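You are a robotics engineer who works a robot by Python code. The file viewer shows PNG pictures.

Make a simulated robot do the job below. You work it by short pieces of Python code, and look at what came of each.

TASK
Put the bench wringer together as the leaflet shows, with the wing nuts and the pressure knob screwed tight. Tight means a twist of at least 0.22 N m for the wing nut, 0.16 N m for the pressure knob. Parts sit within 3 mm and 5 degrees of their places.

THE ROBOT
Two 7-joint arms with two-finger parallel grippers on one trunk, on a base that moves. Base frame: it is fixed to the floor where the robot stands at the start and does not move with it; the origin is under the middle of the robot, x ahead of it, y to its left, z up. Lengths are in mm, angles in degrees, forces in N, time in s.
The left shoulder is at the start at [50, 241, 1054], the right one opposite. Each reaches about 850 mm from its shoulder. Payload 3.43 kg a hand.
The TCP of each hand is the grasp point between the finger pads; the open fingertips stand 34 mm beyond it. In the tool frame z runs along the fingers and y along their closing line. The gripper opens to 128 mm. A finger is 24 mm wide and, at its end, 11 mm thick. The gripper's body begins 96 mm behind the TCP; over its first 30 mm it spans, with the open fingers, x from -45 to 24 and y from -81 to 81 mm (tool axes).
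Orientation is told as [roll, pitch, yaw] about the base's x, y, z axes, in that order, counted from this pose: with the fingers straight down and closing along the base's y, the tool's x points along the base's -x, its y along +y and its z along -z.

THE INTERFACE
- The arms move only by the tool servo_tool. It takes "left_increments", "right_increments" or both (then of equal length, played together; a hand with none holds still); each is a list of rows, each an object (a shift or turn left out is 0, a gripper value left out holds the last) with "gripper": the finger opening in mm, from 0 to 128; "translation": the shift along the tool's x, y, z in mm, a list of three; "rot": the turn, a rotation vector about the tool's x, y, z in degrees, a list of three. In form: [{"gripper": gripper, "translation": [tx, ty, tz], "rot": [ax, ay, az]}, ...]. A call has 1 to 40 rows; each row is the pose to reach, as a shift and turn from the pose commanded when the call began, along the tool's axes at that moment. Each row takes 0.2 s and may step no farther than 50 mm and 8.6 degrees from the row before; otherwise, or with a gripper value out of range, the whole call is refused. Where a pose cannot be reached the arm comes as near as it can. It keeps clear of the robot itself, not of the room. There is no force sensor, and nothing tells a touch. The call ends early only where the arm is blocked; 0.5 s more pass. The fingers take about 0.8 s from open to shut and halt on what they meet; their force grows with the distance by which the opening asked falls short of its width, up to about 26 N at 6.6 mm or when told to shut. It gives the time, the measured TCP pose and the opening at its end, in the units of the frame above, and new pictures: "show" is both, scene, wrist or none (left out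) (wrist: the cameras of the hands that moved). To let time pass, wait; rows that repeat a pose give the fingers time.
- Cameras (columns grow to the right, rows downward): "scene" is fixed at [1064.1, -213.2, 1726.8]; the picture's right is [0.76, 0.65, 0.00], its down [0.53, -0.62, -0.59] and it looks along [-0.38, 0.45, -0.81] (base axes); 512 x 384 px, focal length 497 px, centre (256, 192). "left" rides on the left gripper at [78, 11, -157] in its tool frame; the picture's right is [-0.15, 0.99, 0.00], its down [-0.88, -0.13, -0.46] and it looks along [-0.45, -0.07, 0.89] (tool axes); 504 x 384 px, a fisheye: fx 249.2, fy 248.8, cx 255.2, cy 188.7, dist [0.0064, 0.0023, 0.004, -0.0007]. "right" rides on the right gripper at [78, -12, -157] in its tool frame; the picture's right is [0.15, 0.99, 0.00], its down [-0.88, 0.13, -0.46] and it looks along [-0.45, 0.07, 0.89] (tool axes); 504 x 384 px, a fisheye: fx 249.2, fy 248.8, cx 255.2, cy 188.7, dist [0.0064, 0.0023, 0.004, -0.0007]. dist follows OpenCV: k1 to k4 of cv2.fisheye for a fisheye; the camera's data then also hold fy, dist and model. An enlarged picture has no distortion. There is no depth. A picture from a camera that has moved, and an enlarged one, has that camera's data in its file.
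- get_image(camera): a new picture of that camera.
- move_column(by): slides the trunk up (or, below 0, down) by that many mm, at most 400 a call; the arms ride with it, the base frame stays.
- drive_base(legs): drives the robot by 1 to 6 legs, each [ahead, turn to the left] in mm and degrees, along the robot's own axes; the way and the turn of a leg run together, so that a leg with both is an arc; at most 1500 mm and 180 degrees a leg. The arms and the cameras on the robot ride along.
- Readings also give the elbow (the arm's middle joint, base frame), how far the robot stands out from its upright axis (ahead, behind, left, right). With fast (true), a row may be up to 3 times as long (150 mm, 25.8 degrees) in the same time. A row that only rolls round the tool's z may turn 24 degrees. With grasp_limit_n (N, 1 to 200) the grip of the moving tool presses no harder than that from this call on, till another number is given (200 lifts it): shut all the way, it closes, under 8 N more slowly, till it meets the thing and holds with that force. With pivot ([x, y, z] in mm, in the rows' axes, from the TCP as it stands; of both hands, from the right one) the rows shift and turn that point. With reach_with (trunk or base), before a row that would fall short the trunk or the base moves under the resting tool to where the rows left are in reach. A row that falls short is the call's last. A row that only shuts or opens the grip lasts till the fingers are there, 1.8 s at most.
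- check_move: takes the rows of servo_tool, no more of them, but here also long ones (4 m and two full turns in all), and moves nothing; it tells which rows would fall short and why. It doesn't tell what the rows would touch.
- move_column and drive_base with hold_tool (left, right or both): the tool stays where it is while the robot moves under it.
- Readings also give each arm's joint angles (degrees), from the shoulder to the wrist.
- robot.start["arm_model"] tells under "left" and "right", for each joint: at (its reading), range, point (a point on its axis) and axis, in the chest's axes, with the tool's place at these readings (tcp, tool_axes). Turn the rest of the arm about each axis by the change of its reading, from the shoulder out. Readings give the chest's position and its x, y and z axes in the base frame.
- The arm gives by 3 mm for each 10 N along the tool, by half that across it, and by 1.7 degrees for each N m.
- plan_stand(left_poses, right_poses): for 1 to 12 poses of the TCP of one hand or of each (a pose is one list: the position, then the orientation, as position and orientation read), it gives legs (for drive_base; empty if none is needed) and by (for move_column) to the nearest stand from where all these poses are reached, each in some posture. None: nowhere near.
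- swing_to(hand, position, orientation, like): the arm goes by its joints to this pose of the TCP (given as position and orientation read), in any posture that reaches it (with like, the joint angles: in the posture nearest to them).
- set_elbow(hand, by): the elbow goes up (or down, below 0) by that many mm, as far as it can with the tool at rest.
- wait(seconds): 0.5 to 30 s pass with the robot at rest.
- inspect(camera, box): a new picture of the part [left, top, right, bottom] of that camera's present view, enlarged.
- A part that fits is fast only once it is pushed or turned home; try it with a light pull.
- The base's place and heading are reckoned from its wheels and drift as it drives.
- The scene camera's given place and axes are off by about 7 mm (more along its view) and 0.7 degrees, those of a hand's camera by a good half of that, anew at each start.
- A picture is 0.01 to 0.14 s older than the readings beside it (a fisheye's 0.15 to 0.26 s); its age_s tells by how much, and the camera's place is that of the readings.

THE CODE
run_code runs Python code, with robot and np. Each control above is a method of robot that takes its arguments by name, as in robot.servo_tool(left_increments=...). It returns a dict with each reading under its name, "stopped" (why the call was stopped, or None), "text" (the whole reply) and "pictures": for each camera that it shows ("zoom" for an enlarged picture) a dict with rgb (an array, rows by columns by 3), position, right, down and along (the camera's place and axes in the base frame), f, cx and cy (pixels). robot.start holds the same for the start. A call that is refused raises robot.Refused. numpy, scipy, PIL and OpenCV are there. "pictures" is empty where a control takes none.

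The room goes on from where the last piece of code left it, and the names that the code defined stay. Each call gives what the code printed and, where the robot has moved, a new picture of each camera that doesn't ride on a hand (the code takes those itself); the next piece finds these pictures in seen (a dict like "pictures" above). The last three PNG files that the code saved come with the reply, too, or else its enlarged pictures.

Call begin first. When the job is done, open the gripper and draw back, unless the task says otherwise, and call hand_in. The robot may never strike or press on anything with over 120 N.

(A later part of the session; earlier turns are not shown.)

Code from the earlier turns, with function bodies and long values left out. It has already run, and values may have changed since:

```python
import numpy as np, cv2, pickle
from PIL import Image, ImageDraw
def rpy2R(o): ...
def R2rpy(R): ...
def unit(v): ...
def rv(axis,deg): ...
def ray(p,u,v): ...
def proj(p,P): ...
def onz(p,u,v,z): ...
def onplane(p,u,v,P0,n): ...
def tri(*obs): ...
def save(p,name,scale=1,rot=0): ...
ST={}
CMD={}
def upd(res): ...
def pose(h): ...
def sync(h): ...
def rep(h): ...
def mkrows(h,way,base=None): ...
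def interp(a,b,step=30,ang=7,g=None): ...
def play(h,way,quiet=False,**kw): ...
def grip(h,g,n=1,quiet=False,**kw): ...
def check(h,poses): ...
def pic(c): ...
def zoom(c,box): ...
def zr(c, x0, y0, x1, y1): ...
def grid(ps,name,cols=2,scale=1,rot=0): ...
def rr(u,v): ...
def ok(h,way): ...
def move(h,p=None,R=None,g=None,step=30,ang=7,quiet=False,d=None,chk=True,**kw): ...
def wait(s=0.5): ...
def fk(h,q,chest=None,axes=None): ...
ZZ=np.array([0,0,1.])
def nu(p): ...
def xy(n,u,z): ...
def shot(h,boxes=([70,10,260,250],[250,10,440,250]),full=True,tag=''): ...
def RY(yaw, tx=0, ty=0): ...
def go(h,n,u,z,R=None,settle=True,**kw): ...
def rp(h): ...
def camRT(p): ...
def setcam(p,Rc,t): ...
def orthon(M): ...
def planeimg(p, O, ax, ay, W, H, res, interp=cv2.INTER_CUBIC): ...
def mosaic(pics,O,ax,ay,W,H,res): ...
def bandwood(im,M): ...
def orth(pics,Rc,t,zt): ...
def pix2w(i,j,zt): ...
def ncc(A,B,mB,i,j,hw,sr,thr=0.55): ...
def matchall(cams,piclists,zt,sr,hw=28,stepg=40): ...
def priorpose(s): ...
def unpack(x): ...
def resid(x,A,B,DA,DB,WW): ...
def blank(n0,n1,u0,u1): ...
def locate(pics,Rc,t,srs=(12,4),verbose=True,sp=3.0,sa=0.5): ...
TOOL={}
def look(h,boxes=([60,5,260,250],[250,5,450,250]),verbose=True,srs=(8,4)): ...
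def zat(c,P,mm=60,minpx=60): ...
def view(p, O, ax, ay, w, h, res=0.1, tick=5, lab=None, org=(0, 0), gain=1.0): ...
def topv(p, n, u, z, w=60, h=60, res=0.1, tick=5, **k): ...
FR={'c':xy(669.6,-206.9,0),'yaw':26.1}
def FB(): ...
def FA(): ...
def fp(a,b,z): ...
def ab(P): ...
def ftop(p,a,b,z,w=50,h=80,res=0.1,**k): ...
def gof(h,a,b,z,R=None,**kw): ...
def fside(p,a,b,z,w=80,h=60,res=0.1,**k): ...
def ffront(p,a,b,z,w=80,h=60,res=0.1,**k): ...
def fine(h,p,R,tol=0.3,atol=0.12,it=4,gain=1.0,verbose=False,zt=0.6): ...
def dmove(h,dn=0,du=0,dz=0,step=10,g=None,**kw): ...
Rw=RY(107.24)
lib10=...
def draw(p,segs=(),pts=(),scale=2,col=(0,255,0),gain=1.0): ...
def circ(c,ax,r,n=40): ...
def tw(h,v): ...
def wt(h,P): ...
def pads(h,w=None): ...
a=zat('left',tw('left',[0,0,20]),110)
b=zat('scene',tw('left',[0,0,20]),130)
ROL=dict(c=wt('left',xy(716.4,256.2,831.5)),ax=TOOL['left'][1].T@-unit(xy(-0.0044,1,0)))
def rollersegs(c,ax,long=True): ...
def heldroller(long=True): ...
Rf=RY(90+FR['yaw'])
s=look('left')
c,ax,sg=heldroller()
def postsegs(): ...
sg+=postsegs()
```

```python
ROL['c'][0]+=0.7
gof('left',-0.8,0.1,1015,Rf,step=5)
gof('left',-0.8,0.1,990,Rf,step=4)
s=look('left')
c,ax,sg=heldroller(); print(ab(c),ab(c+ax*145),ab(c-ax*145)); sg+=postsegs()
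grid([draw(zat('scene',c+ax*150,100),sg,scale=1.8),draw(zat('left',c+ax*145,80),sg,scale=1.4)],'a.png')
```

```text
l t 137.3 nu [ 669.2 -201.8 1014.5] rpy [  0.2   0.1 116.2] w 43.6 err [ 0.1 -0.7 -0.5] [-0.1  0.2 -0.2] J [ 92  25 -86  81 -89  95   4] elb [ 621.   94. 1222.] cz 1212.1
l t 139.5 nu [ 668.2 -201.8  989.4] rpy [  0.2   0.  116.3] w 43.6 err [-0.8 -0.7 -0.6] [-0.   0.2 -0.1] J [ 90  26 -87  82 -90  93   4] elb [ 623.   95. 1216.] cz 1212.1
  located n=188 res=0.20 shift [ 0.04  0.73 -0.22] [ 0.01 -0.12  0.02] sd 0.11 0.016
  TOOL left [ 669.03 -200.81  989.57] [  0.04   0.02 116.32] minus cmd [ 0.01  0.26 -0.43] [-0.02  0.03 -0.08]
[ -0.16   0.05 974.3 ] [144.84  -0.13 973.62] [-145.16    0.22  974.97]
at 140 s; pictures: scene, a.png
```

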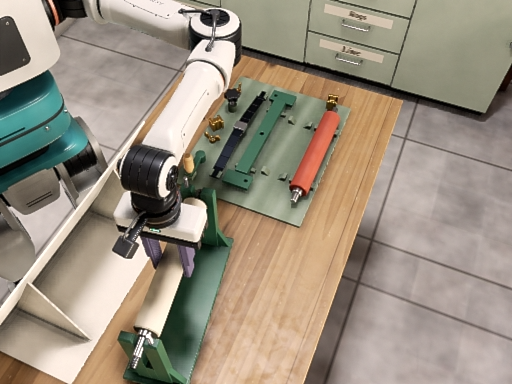

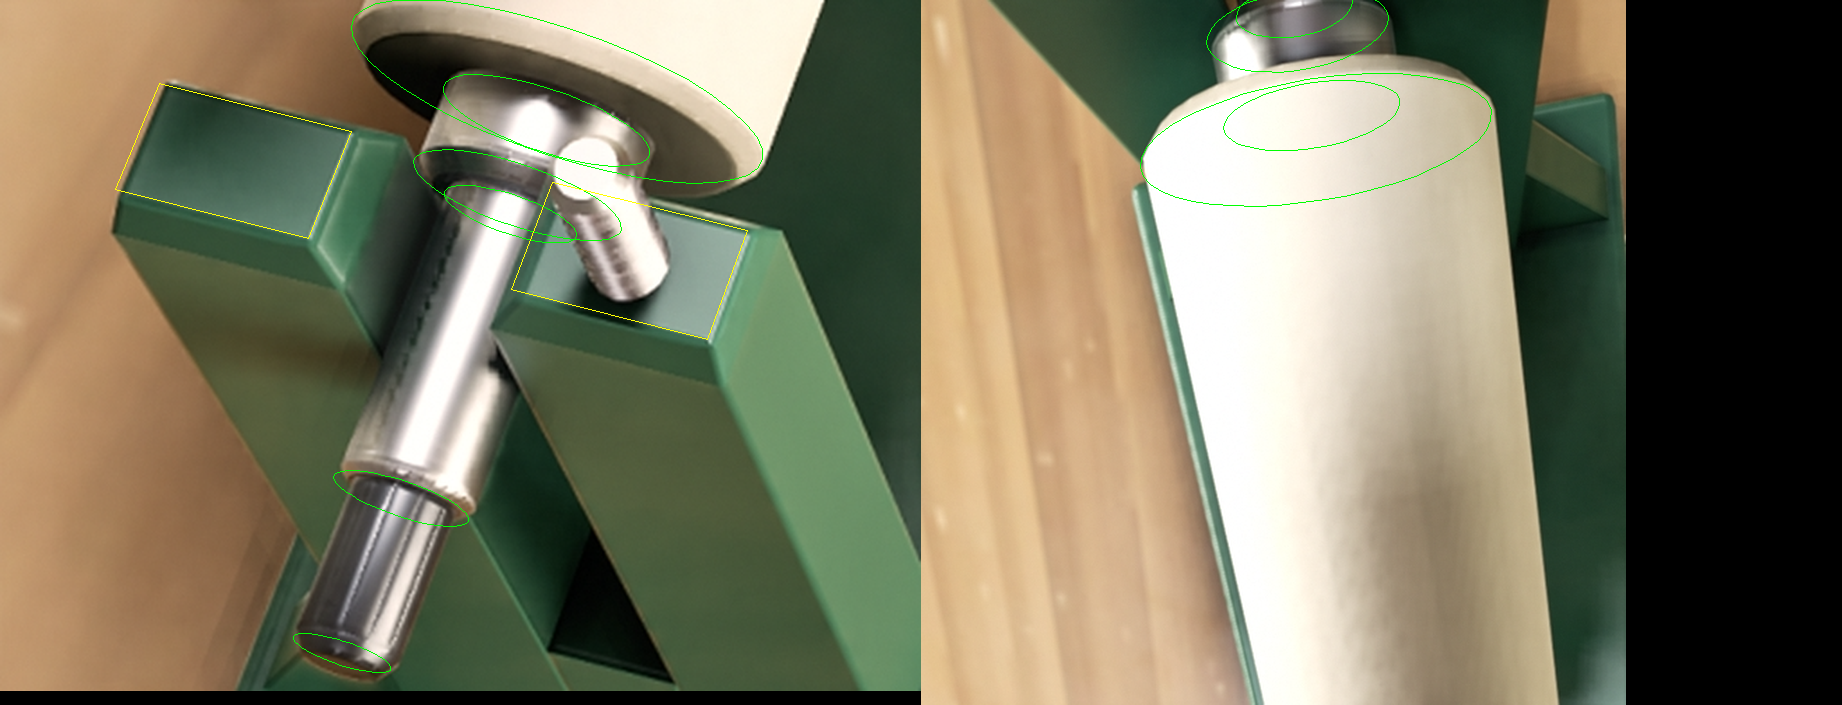

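```python
gof('left',-0.8,0.1,940,Rf,step=6)
gof('left',-0.8,0.1,906,Rf,step=5)
gof('left',-0.8,0.1,900,Rf,step=2)
s=look('left')
c,ax,sg=heldroller(); print(ab(c),ab(c+ax*145),ab(c-ax*145)); sg+=postsegs()
grid([draw(zat('scene',c+ax*150,100),sg,scale=1.8),draw(s['cf'],sg,scale=1.8)],'a.png')
```

```text
l t 142.2 nu [ 668.6 -201.6  939.3] rpy [  0.1   0.  116.3] w 43.6 err [-0.4 -0.5 -0.7] [-0.   0.1 -0.1] J [ 84  25 -90  81 -94  87   4] elb [ 621.   94. 1193.] cz 1219.5
l t 144.5 nu [ 669.6 -201.   904.1] rpy [  0.1   0.  116.4] w 43.6 err [ 0.6  0.  -1.9] [-0.   0.1  0. ] J [ 81  25 -91  79 -97  84   3] elb [ 617.   94. 1177.] cz 1219.5
l t 145.9 nu [ 668.7 -201.7  901.1] rpy [  0.    0.6 116.5] w 43.6 err [-0.3 -0.7  1.1] [-0.6 -0.1  0.1] J [ 81  25 -91  80 -97  83   4] elb [ 618.   97. 1173.] cz 1219.5
  located n=137 res=0.18 shift [-0.    0.59  0.14] [ 0.02 -0.02  0.01] sd 0.08 0.015
  TOOL left [ 669.07 -200.82  900.54] [ -0.01   0.6  116.52] minus cmd [0.05 0.25 0.54] [-0.59 -0.11  0.12]
[  0.01   0.1  885.27] [145.01   0.42 886.08] [-144.98   -0.23  884.47]
at 146 s; pictures: scene, a.png
```

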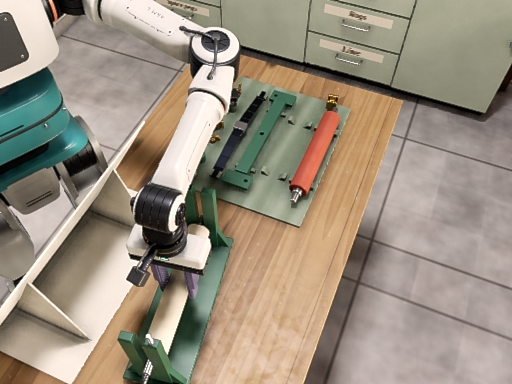

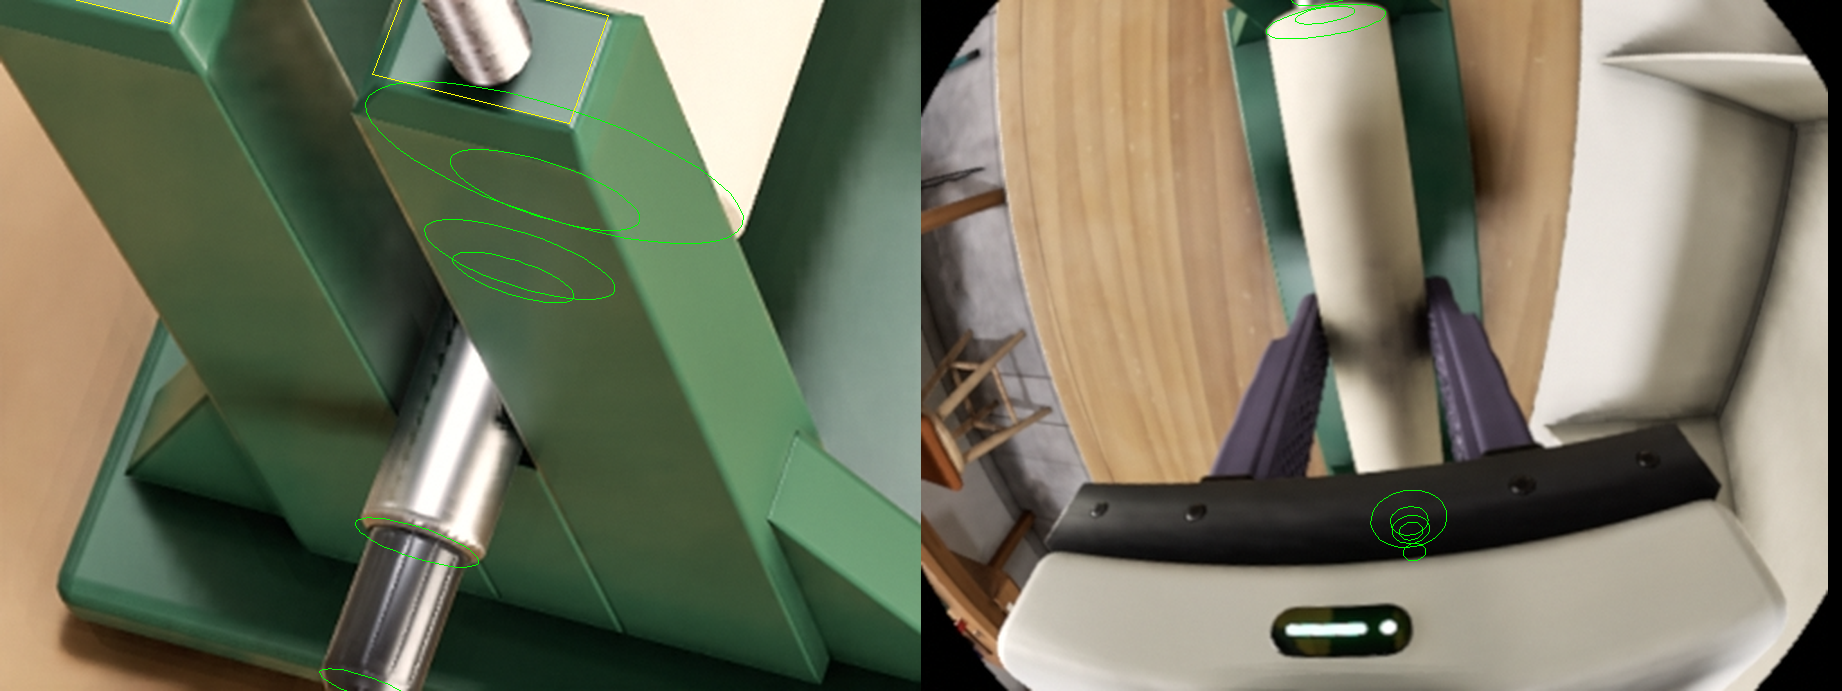

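```python
grip('left',57); wait(0.5)
gof('left',-0.8,0.1,1085,Rf,step=25)
go('left',690,30,1085,Rf)
go('left',786.1,256.3,1000,Rw)
go('left',786.1,256.3,890,Rw)
s=look('left')
e=TOOL['left'][0]-CMD['left'][0]
save(s['full'],'l.png',2,180)
```

```text
left t 146.9 pos [699.    3.2 900.3] rpy [  0.1   0.2 116.5] w 57.4 err [ 0.4 -0.1  0.3] [-0.2  0.   0.1] J [80.8, 24.9, -91.2, 79.4, -97.2, 83.4, 3.3] chest z 1219.4 
l t 150.5 nu [ 667.9 -200.3 1084. ] rpy [  0.1   0.2 116.5] w 57.4 err [-1.1  0.7 -1. ] [-0.2  0.1  0.1] J [ 97  24 -82  78 -86 102   3] elb [ 621.   91. 1260.] cz 1219.4
l t 153.1 nu [ 689.1   29.3 1085.7] rpy [  0.3   0.  116.5] w 57.4 err [-0.9 -0.7  0.7] [-0.   0.3  0.1] J [ 97  64 -79 105 -83 105 -10] elb [ 576.  296. 1241.] cz 1219.0
l t 155.8 nu [785.3 258.5 999.5] rpy [  0.1   0.  107.4] w 57.4 err [-0.8  2.2 -0.5] [-0.   0.1  0.2] J [ 84  83 -80  81 -91  94 -63] elb [ 509.  376. 1218.] cz 1219.0
l t 157.6 nu [785.8 255.4 887.9] rpy [  0.1   0.  107.4] w 57.4 err [-0.3 -0.9 -2.1] [-0.   0.1  0.2] J [ 72  81 -86  78 -90  76 -63] elb [ 515.  365. 1198.] cz 1219.0
  located n=48 res=0.19 shift [-0.43  0.62  0.99] [-0.05 -0.02  0.06] sd 0.1 0.022
  TOOL left [785.73 256.34 889.01] [  0.09   0.08 107.51] minus cmd [-0.37  0.04 -0.99] [-0.09  0.09  0.27]
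at 158 s; pictures: scene, l.png
```

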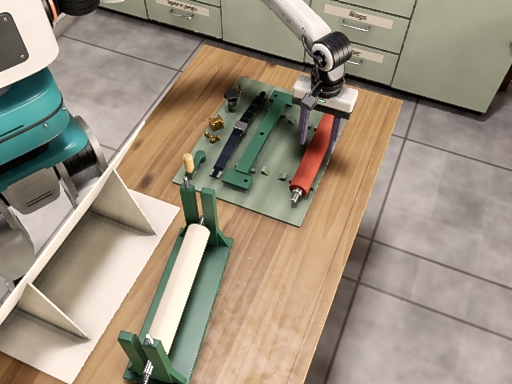

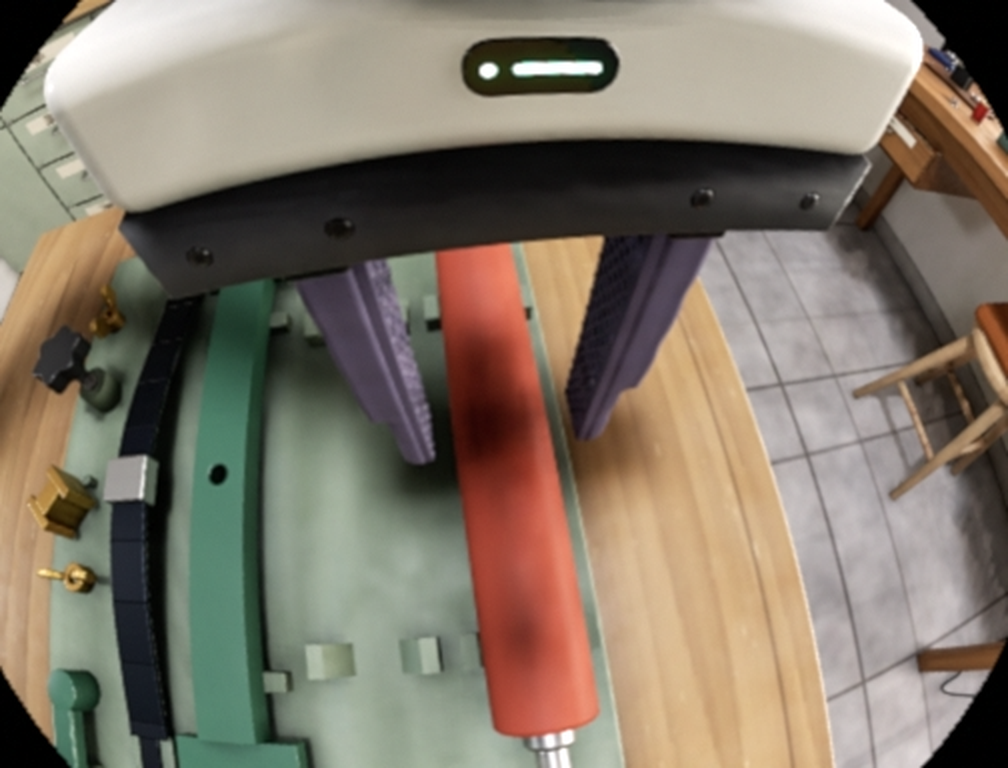

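```python
go('left',786.1,256.3,847,Rw,step=12)
grip('left',0); wait(0.5); s=look('left')
ROL=dict(c=wt('left',xy(786.15,256.3,831.5)),ax=TOOL['left'][1].T@-unit(xy(-0.004,1,0))); print(ROL); ROL['c'][1]=0.1
dmove('left',dz=30,step=8)
go('left',786.1,256.3,1085,Rw,step=20)
go('left',700,30,1085,Rf,step=25)
gof('left',0,0,1085,Rf,step=25)
gof('left',-ROL['c'][0]-0.3,0.1,1040,Rf,step=10)
s=look('left')
c,ax,sg=heldroller(False); print(ab(c),ab(c+ax*145),ab(c-ax*145)); sg+=postsegs()
grid([draw(zat('scene',c+ax*150,100),sg,scale=1.8),draw(zat('scene',c-ax*140,100),sg,scale=1.8),draw(zat('left',c+ax*145,80),sg,scale=1.4)],'a.png')
```

```text
l t 159.2 nu [786.2 257.5 845.6] rpy [  0.1   0.  107.4] w 57.4 err [ 0.1  1.2 -1.4] [-0.   0.1  0.2] J [ 67  78 -88  74 -89  70 -65] elb [ 525.  358. 1188.] cz 1219.0
left t 160.5 pos [677.7 476.  845.8] rpy [  0.3   0.1 107. ] w 43.6 err [ 0.9  1.1 -1.2] [-0.2  0.3 -0.2] J [67.0, 78.0, -87.5, 74.3, -89.0, 69.7, -65.0] chest z 1219.0 
  located n=35 res=0.15 shift [-0.35 -0.09  0.09] [0.01 0.   0.08] sd 0.2 0.047
  TOOL left [786.78 257.23 846.29] [  0.25   0.07 107.14] minus cmd [ 0.68  0.93 -0.71] [-0.07  0.25 -0.1 ]
{'c': array([ 0.91,  0.57, 14.8 ]), 'ax': array([ 1., -0.,  0.])}
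l t 162.8 nu [786.4 256.8 876.5] rpy [  0.2   0.1 107. ] w 43.6 err [ 0.3  0.5 -0.5] [-0.1  0.2 -0.2] J [ 70  80 -85  77 -90  74 -64] elb [ 521.  365. 1194.] cz 1219.2
l t 166.5 nu [ 784.4  257.6 1085.2] rpy [  0.2   0.1 107. ] w 43.6 err [-1.7  1.3  0.2] [-0.1  0.2 -0.2] J [ 88  80 -69  78 -94 109 -64] elb [ 521.  365. 1223.] cz 1219.2
l t 169.6 nu [ 700.6   29.9 1086. ] rpy [ -0.2   0.  116.4] w 43.6 err [ 0.6 -0.1  1. ] [ 0.  -0.2  0. ] J [ 88  62 -70 103 -87 108 -11] elb [ 580.  288. 1226.] cz 1224.6
l t 172.7 nu [ 667.3 -201.6 1084.1] rpy [ -0.2   0.  116.4] w 43.6 err [-1.7  0.3 -0.9] [ 0.  -0.2  0. ] J [ 96  24 -81  79 -87 103   4] elb [ 617.   88. 1254.] cz 1221.5
l t 174.6 nu [ 667.9 -199.1 1040.4] rpy [ -0.2  -0.1 116.4] w 43.6 err [-1.1  1.6  0.4] [ 0.1 -0.2 -0. ] J [ 91  25 -83  81 -90  98   4] elb [ 623.   93. 1237.] cz 1228.5
  located n=208 res=0.18 shift [ 0.16  0.52 -0.05] [ 0.01 -0.06  0.05] sd 0.08 0.012
  TOOL left [ 669.07 -198.98 1039.88] [ -0.24  -0.09 116.49] minus cmd [ 0.12  1.69 -0.12] [ 0.12 -0.23  0.09]
[  -1.97    0.46 1025.08] [ 143.03    0.93 1024.7 ] [-146.96   -0.01 1025.46]
at 175 s; pictures: scene, a.png
```

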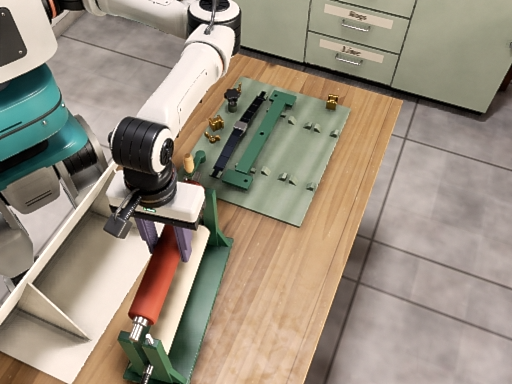

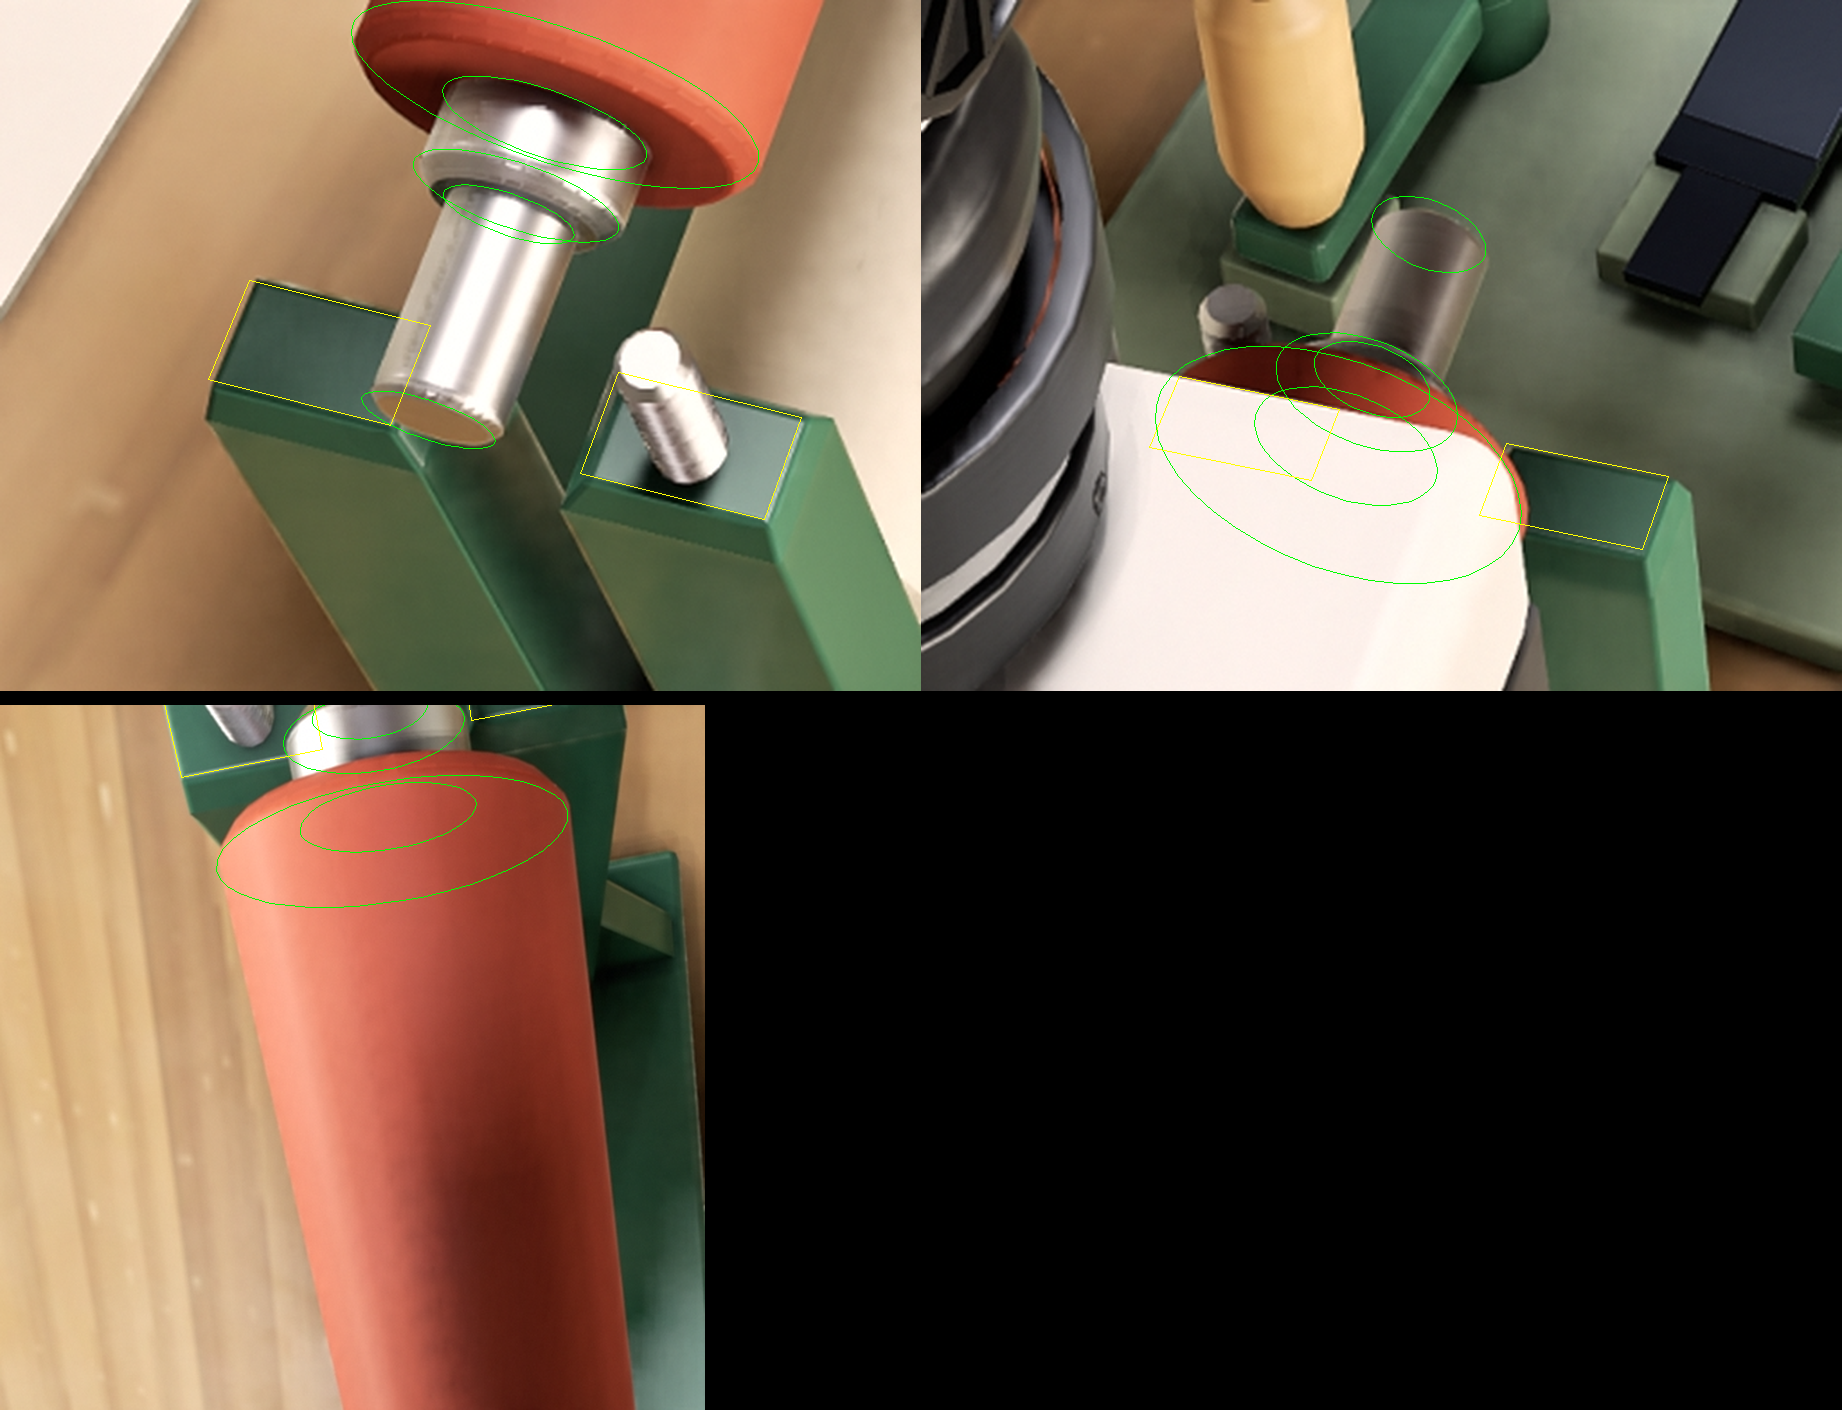

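```python
gof('left',0.0,0.1,1025,Rf,step=5)
s=look('left'); c,ax,sg=heldroller(False); print(ab(c),ab(c+ax*145),ab(c-ax*145))
a0=0.0-0.7*(ab(c)[0]+0.2)
gof('left',a0,0.1,990,Rf,step=4)
s=look('left'); c,ax,sg=heldroller(False); print(ab(c),ab(c+ax*145),ab(c-ax*145))
if abs(TOOL['left'][0][2]-990)<2:
    gof('left',a0,0.1,950,Rf,step=5)
    gof('left',a0,0.1,943.5,Rf,step=2)
    s=look('left'); c,ax,sg=heldroller(False); print(ab(c),ab(c+ax*145),ab(c-ax*145))
sg+=postsegs()
grid([draw(zat('scene',c+ax*150,100),sg,scale=1.8),draw(s['cf'],sg,scale=1.8)],'a.png')
```

```text
l t 176.2 nu [ 668.3 -201.3 1025. ] rpy [ -0.2  -0.1 116.4] w 43.6 err [-0.8  0.6  0. ] [ 0.1 -0.2 -0. ] J [ 90  25 -83  81 -92  96   4] elb [ 623.   94. 1231.] cz 1228.5
  located n=202 res=0.20 shift [ 0.31  0.64 -0.11] [ 0.03 -0.03  0.08] sd 0.1 0.015
  TOOL left [ 668.79 -200.63 1024.83] [ -0.24  -0.09 116.47] minus cmd [-0.36  1.23 -0.17] [ 0.13 -0.22  0.07]
[  -0.38   -0.09 1010.03] [ 144.62    0.31 1009.63] [-145.38   -0.49 1010.43]
l t 179.0 nu [ 670.2 -201.4  988.9] rpy [ -0.2  -0.1 116.4] w 43.6 err [ 1.   0.6 -1.1] [ 0.1 -0.2 -0. ] J [ 86  25 -85  81 -94  93   4] elb [ 618.   96. 1212.] cz 1228.5
  located n=188 res=0.19 shift [0.17 0.52 0.51] [-0.03 -0.03  0.04] sd 0.09 0.015
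  TOOL left [ 669.73 -201.52  989.74] [ -0.22  -0.09 116.43] minus cmd [ 0.57  0.46 -0.26] [ 0.12 -0.2   0.03]
[  0.66   0.69 974.94] [145.66   1.   974.55] [-144.34    0.38  975.33]
l t 181.6 nu [ 668.3 -202.2  949.1] rpy [ -0.2  -0.1 116.4] w 43.6 err [-0.9 -0.2 -0.9] [ 0.1 -0.2 -0. ] J [ 83  25 -87  81 -97  89   4] elb [ 615.   98. 1196.] cz 1228.5
l t 183.3 nu [ 668.7 -203.7  943.9] rpy [ -0.2   0.  116.4] w 43.6 err [-0.5 -1.7  0.4] [ 0.  -0.2  0. ] J [ 82  25 -87  81 -97  89   4] elb [ 620.   92. 1189.] cz 1228.5
  located n=165 res=0.20 shift [ 0.41  1.42 -0.12] [-0.01 -0.01  0.07] sd 0.09 0.016
  TOOL left [ 669.4  -201.48  944.04] [ -0.22  -0.03 116.48] minus cmd [0.23 0.5  0.54] [ 0.07 -0.21  0.08]
[  0.57   0.37 929.24] [145.57   0.8  929.01] [-144.43   -0.07  929.48]
at 183 s; pictures: scene, a.png
```

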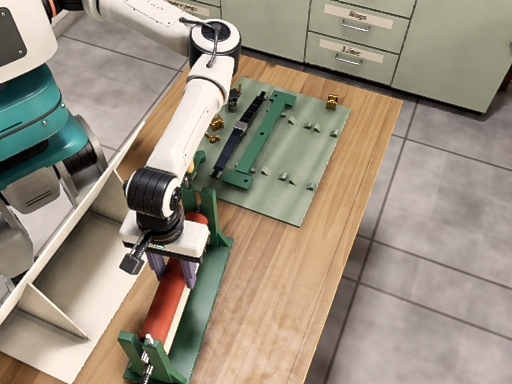

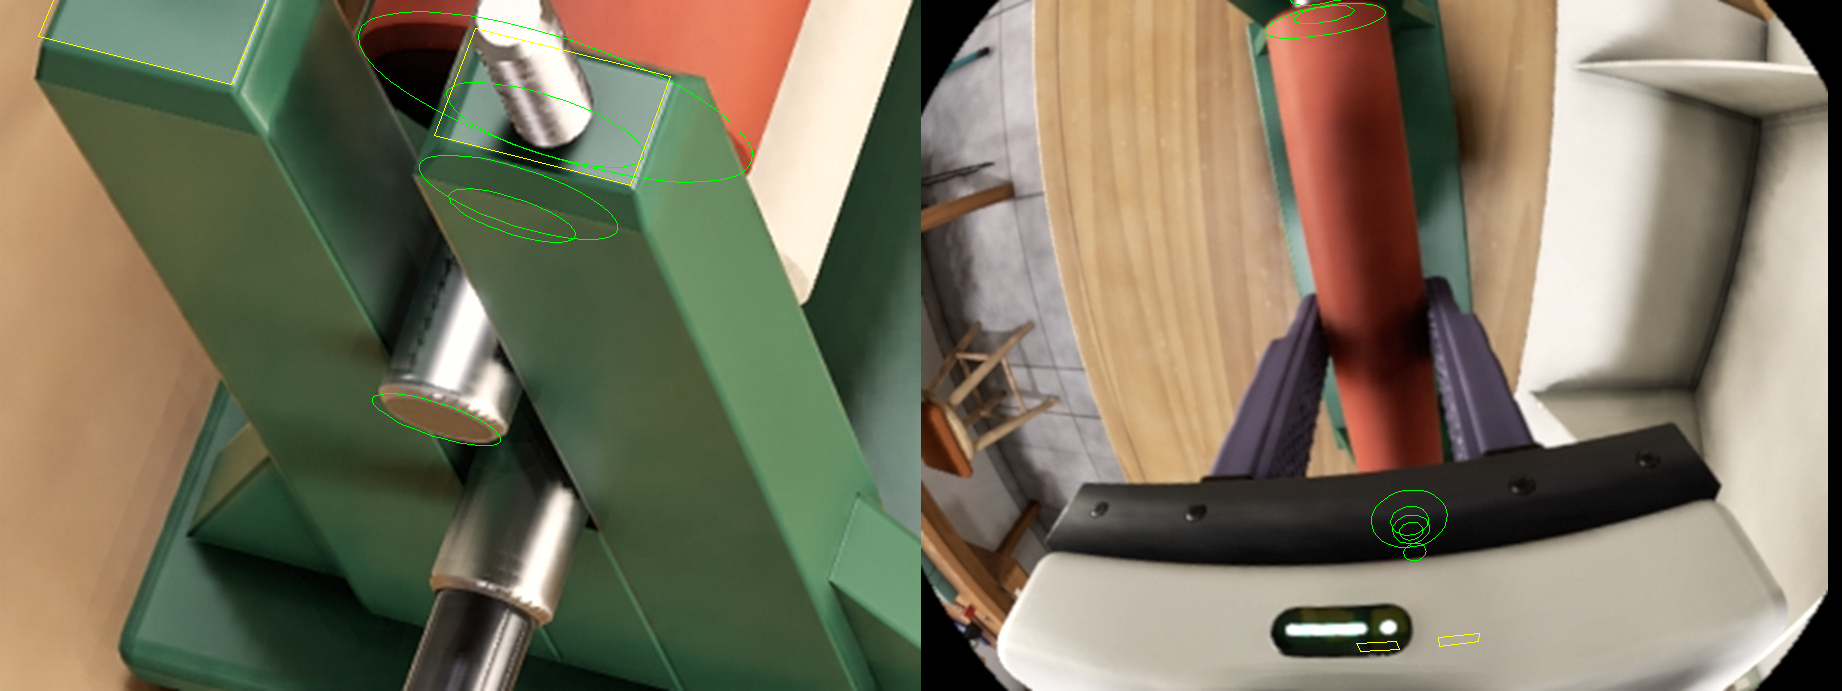

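```python
grip('left',70); wait(0.5)
gof('left',0,0.1,1085,Rf,step=25)
go('left',690,30,1085,Rf)
go('left',770,480,960,RY(107),g=128)
s=look('left'); B2a=zat('left',xy(769,438,820),70)
B2s=zat('scene',xy(769,438,820),70)
go('left',680,250,1000,RY(60))
go('left',605,240,960,RY(17)); s=look('left'); B1a=zat('left',xy(530,245,820),70); N1a=zat('left',xy(535,200,815),60); Ka=zat('left',xy(540,335,850),80); N2a=zat('left',xy(525,390,815),60); Ca=zat('left',xy(535,100,830),120)
B1s=zat('scene',xy(530,245,820),70)
grid([B2a,B2s,B1a,B1s],'a.png',2,1.7)
```

```text
left t 184.8 pos [697.9   2.9 942.4] rpy [ -0.2   0.  116.4] w 69.6 err [-1.1  0.4 -1.1] [ 0.1 -0.2  0. ] J [82.1, 25.2, -87.0, 80.6, -97.2, 88.5, 3.6] chest z 1227.4 
l t 187.3 nu [ 669.  -199.1 1085.5] rpy [ -0.2   0.  116.4] w 69.6 err [-0.1  2.8  0.5] [ 0.  -0.2  0. ] J [ 95  24 -80  79 -88 102   4] elb [ 619.   89. 1255.] cz 1227.4
l t 189.9 nu [ 689.    29.9 1082.8] rpy [ -0.2   0.  116.4] w 69.6 err [-1.  -0.1 -2.2] [ 0.  -0.2  0. ] J [ 92  64 -75 106 -85 105  -9] elb [ 577.  296. 1237.] cz 1227.4
l t 194.1 nu [768.9 480.5 960.7] rpy [  0.1  -0.1 107. ] w 127.8 err [-1.1  0.5  0.7] [0.1 0.1 0. ] J [  72   89  -80   48  -85   84 -103] elb [ 483.  393. 1226.] cz 1227.3
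  located n=108 res=0.24 shift [-0.68 -0.88  0.32] [-0.    0.02  0.1 ] sd 0.09 0.015
  TOOL left [768.63 479.45 960.82] [  0.12  -0.14 107.14] minus cmd [-1.37 -0.55  0.82] [0.14 0.12 0.14]
l t 196.9 nu [ 680.8  249.2 1001. ] rpy [ 0.1  0.  60. ] w 127.8 err [ 0.8 -0.8  1. ] [0.1 0.1 0. ] J [ 71 100 -71 109 -87  89 -99] elb [ 430.  421. 1242.] cz 1224.3
l t 199.2 nu [604.1 240.8 959.9] rpy [-0.1 -0.2 17.3] w 127.8 err [-0.9  0.8 -0.1] [-0.1 -0.2  0.3] J [  72  110  -83  126  -91   78 -135] elb [ 383.  437. 1260.] cz 1231.1
  located n=160 res=0.18 shift [ 0.44 -0.39  0.16] [ 0.05 -0.07 -0.02] sd 0.06 0.01
  TOOL left [605.07 240.09 960.63] [ 0.02 -0.2  17.22] minus cmd [0.07 0.09 0.63] [ 0.02 -0.2   0.22]
at 199 s; pictures: scene, a.png
```

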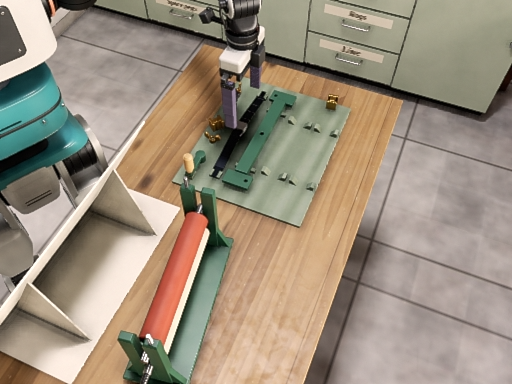

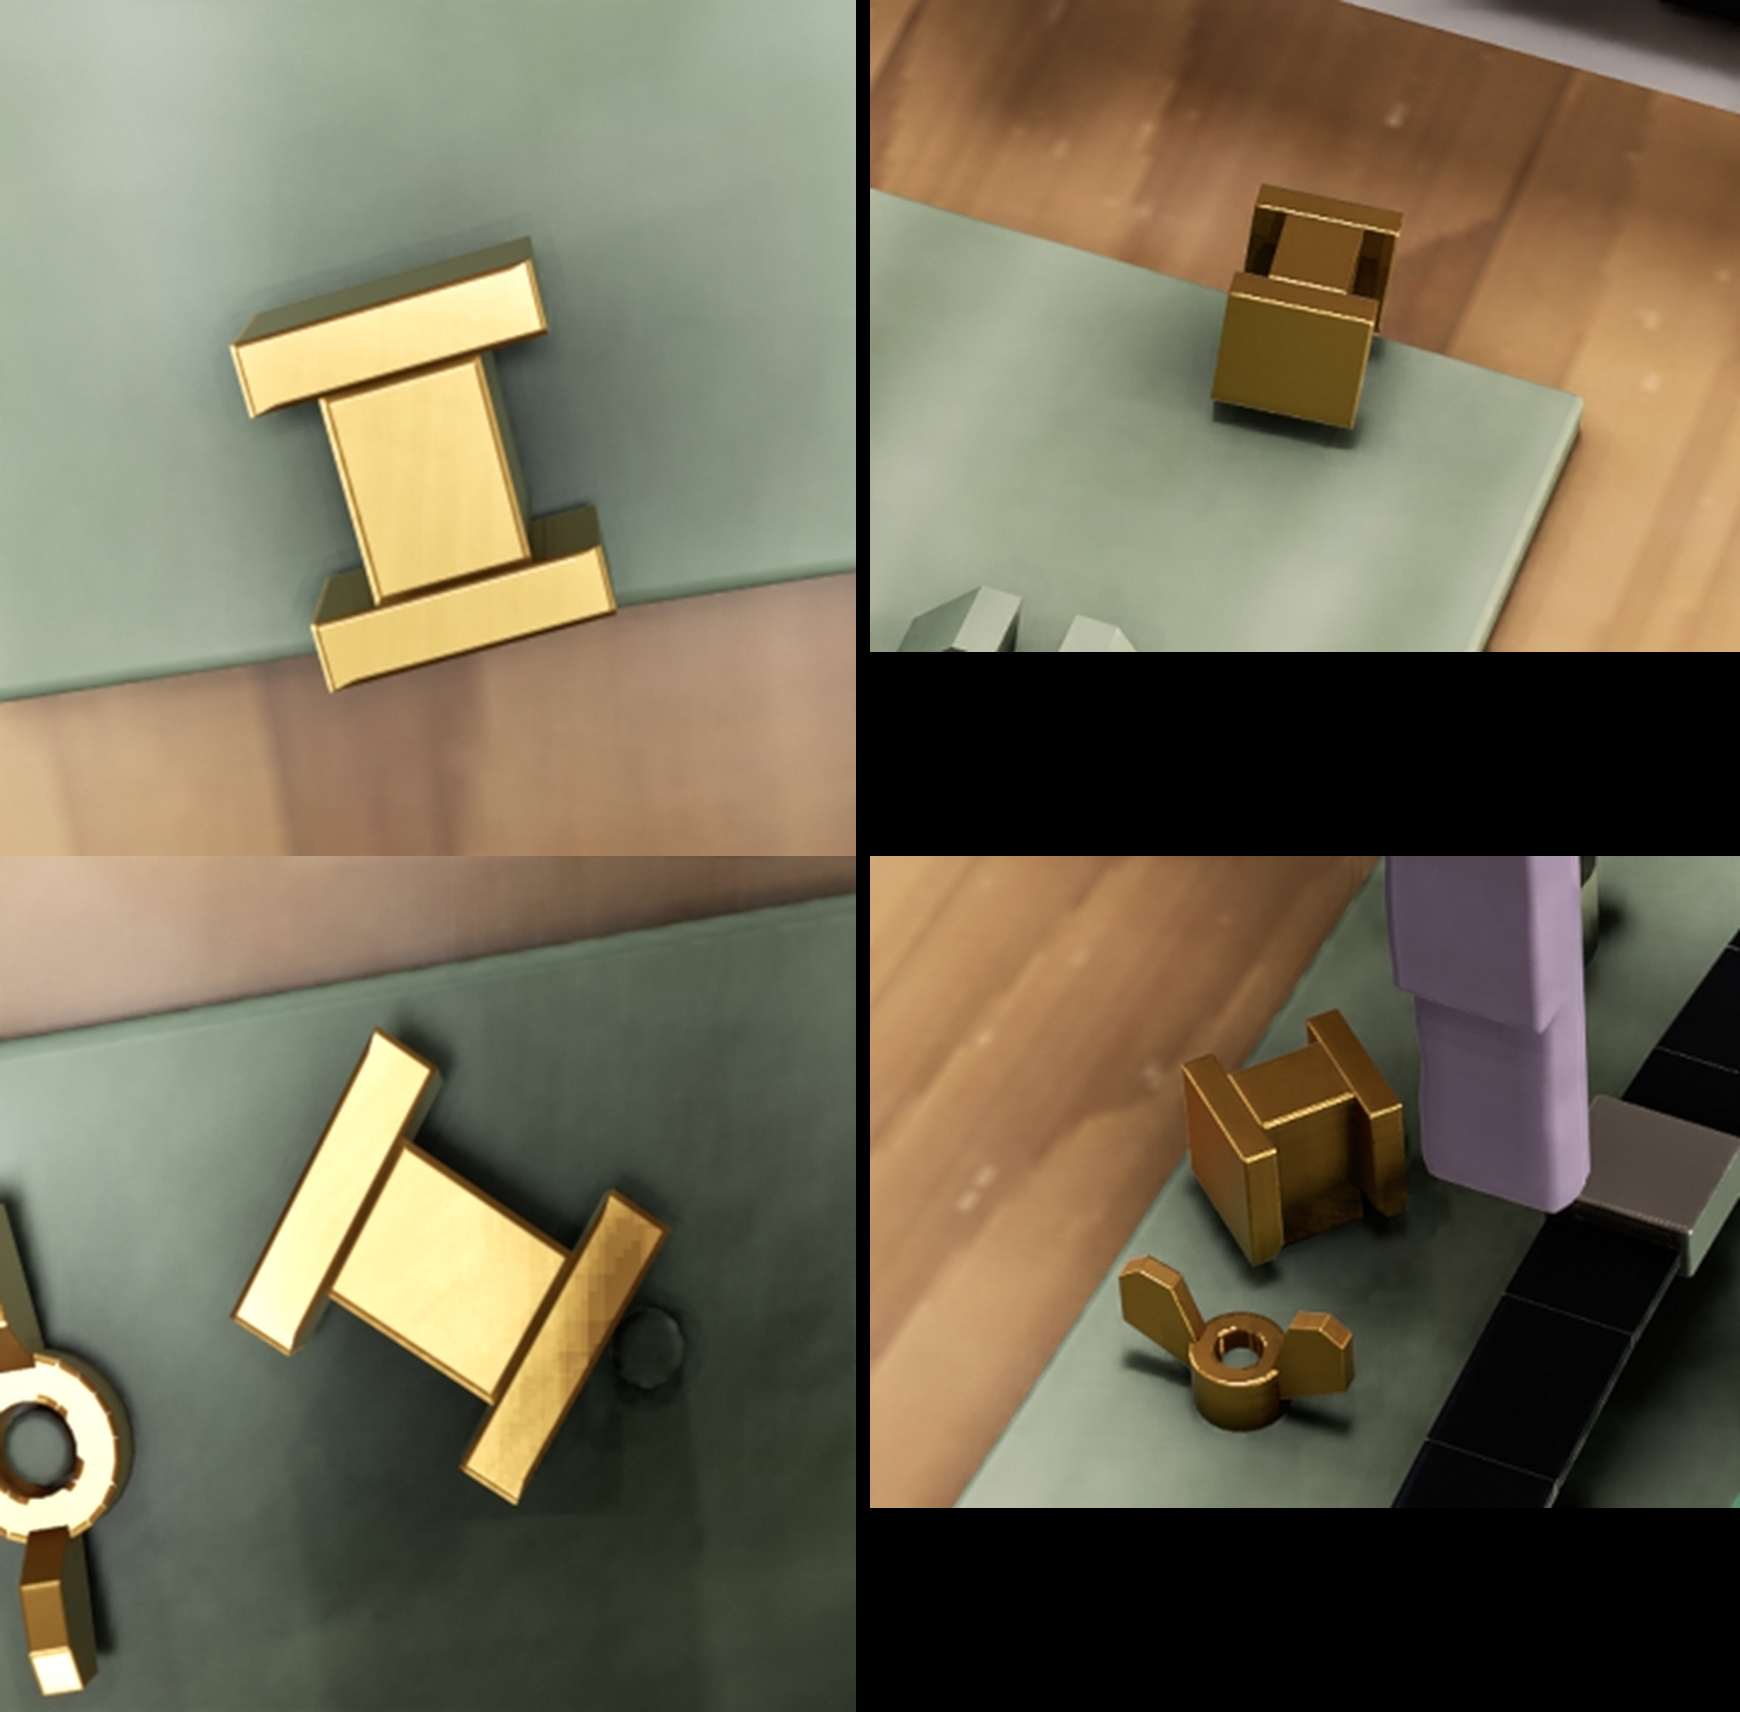

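```python
def px(u,v,ox=0,oy=0,s=1.7): return (u-ox+0.5)/s-0.5,(v-oy+0.5)/s-0.5
C2=[];C1=[]
for a,b in [((230,345),(1373,321)),((531,259),(1230,292)),((617,611),(1261,184)),((329,692),(1402,213))]:
    X,e=tri((B2a,*px(*a)),(B2s,*px(*b,870))); C2.append(nu(X)); print(nu(X),e)
for a,b in [((376,1027),(1183,1064)),((231,1317),(1248,1161)),((517,1504),(1403,1103)),((669,1228),(1336,1009))]:
    X,e=tri((B1a,*px(*a,0,856)),(B1s,*px(*b,870,856))); C1.append(nu(X)); print(nu(X),e)
C1=np.array(C1);C2=np.array(C2); print(C1.mean(0),C2.mean(0))
z=(C1[:,2].mean()+C2[:,2].mean())/2
grid([topv(B1a,*C1.mean(0)[:2],z,60,60,0.1),topv(B2a,*C2.mean(0)[:2],z,60,60,0.1)],'a.png',2)
grid([N1a,N2a,Ka,Ca],'b.png',2,1.5)
```

```text
[784.02 424.   841.3 ] [0.3, 0.3]
[758.32 420.98 841.1 ] [0.5, 0.5]
[754.87 450.06 840.6 ] [0.3, 0.3]
[780.54 453.3  840.5 ] [0.1, 0.1]
[507.59 244.58 840.8 ] [0.2, 0.2]
[527.73 228.39 840.9 ] [0.4, 0.4]
[546.3  251.15 841.  ] [0.2, 0.2]
[526.03 267.28 840.5 ] [0.0, 0.0]
[526.91 247.85 840.8 ] [769.44 437.09 840.88]
at 199 s; pictures: a.png, b.png
```

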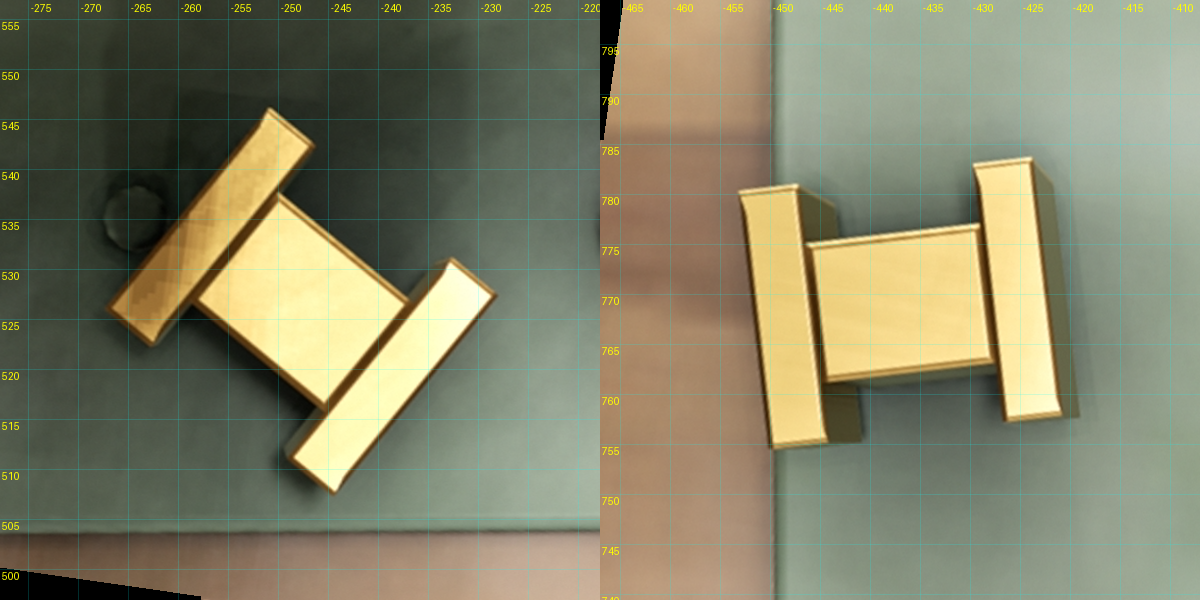

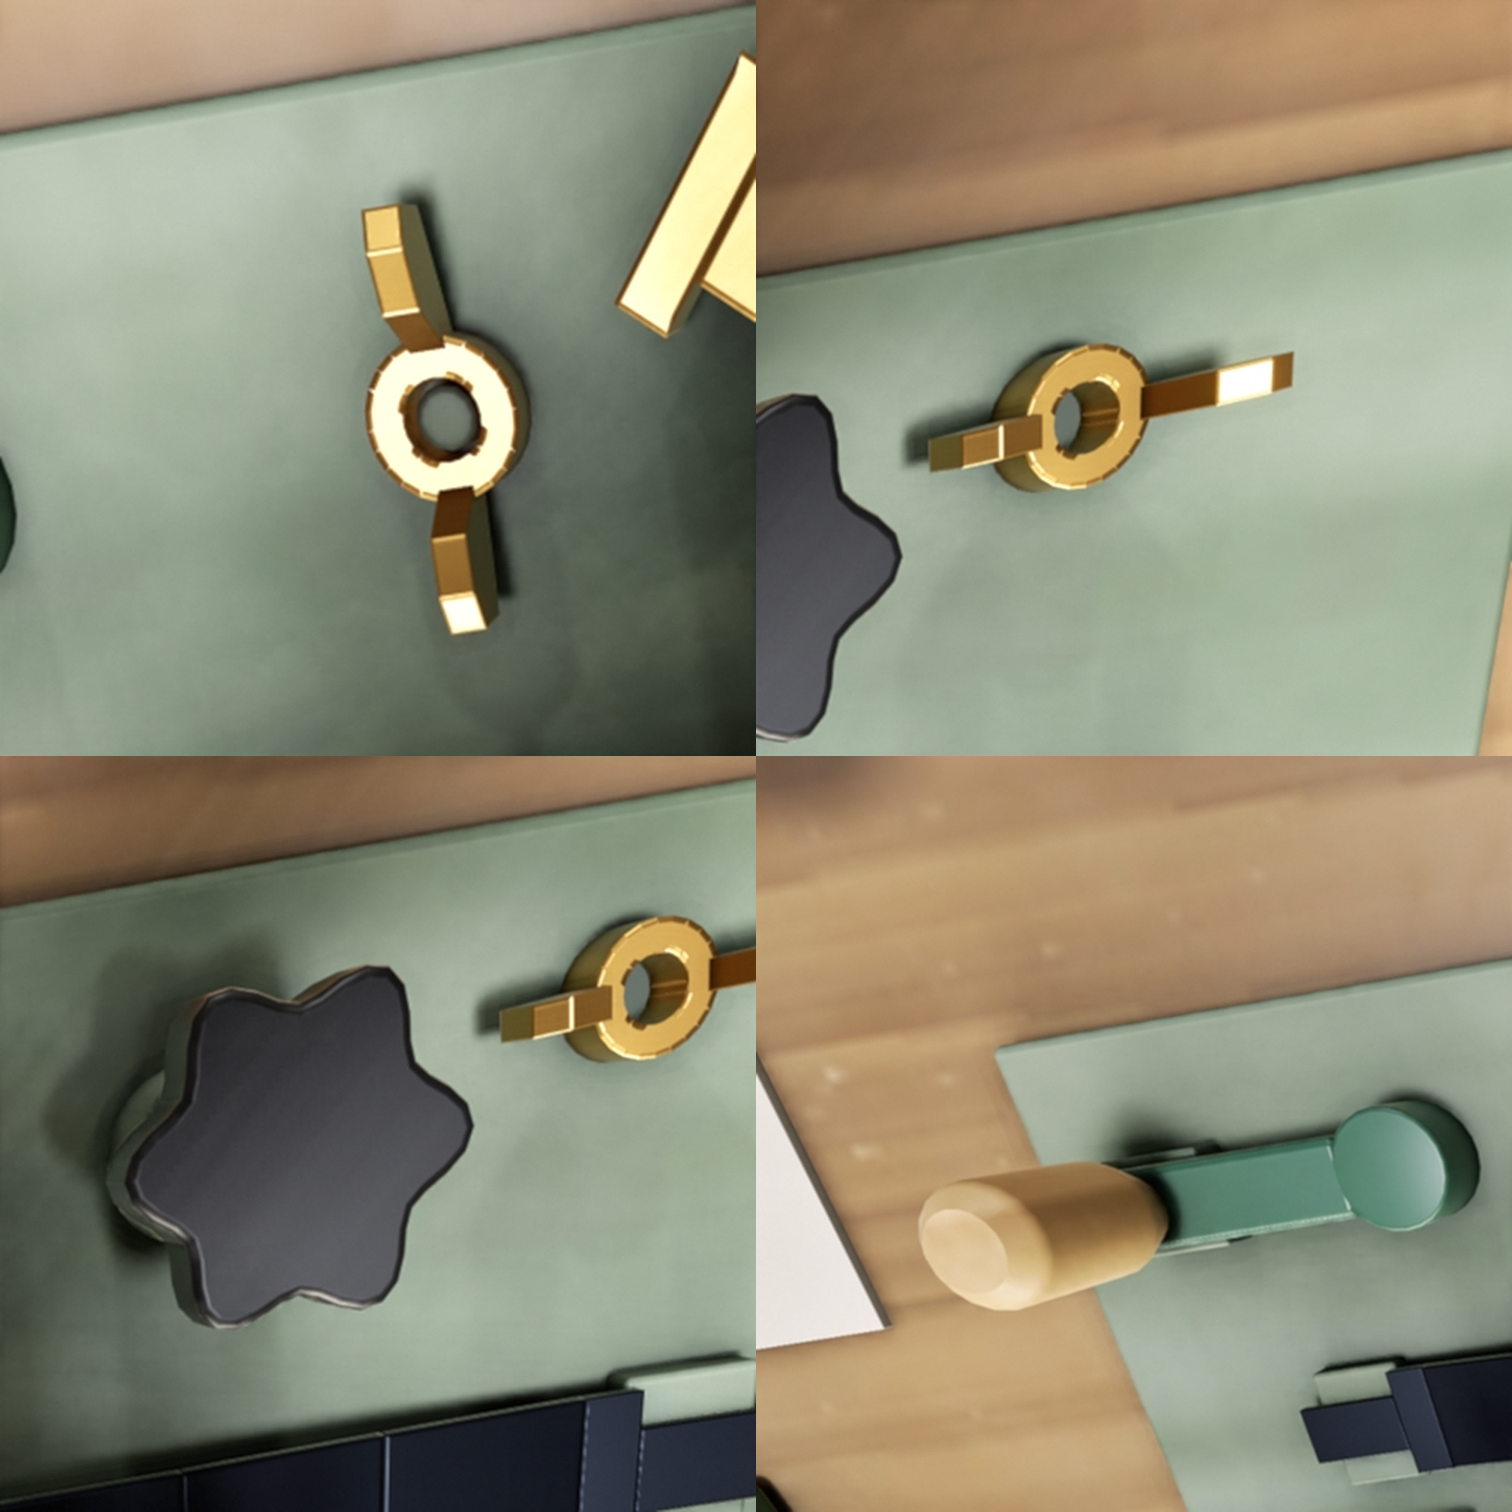

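```python
Rb=RY(203.7)
go('left',720,380,960,RY(90),g=44)
go('left',769.1,436.9,900,Rb)
s=look('left'); e=nu(TOOL['left'][0]-CMD['left'][0])
go('left',769.1-0.6*e[0],436.9-0.6*e[1],860,Rb,step=12)
s=look('left')
def blocksegs(c,R):  # c: top centre, R columns: long axis, width axis, up
    o=[(-14.7,-13),(-8.7,-13),(-8.7,-7),(8.7,-7),(8.7,-13),(14.7,-13),(14.7,13),(8.7,13),(8.7,7),(-8.7,7),(-8.7,13),(-14.7,13),(-14.7,-13)]
    return [np.array([c+R@np.array([x,y,0]) for x,y in o])]+[np.array([c+R@np.array([x,y,z]) for z in(0,-29)]) for x,y in[(-14.7,-13),(14.7,-13),(14.7,13),(-14.7,13)]]
cb=xy(769.1,436.9,840.8); Rk=rv(ZZ,17+96.7)
a=zat('left',cb,70); save(draw(a,pads('left')+blocksegs(cb,Rk),scale=2),'a.png')
print(wt('left',cb))
```

```text
l t 202.4 nu [718.5 380.8 960.2] rpy [-0.2  0.  89.8] w 43.4 err [-1.5  0.8  0.2] [-0.1 -0.2 -0.2] J [ 70 102 -81  85 -85  80 -95] elb [ 423.  423. 1247.] cz 1230.8
l t 206.7 nu [770.3 439.2 898.8] rpy [   0.     0.  -156.5] w 43.4 err [ 1.2  2.3 -1.2] [ 0.  -0.  -0.2] J [ 61  88 -81  56 -79  73   1] elb [ 484.  392. 1219.] cz 1230.8
  located n=58 res=0.23 shift [-0.45 -1.09  0.13] [-0.03 -0.03  0.04] sd 0.34 0.077
  TOOL left [768.98 437.65 899.4 ] [   0.05   -0.06 -156.45] minus cmd [-0.12  0.75 -0.6 ] [-0.06  0.06 -0.15]
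l t 208.3 nu [769.3 437.1 860.8] rpy [   0.     0.  -156.5] w 43.4 err [0.1 0.6 0.8] [-0.   0.  -0.2] J [ 56  85 -83  53 -75  68   0] elb [ 494.  381. 1207.] cz 1230.8
  located n=50 res=0.22 shift [-0.49 -0.08  0.28] [-0.03 -0.02 -0.  ] sd 0.3 0.078
  TOOL left [768.99 436.12 860.27] [   0.04   -0.08 -156.51] minus cmd [-0.19 -0.34  0.27] [-0.05  0.07 -0.21]
[ 0.23 -0.78 19.47]
at 208 s; pictures: scene, a.png
```

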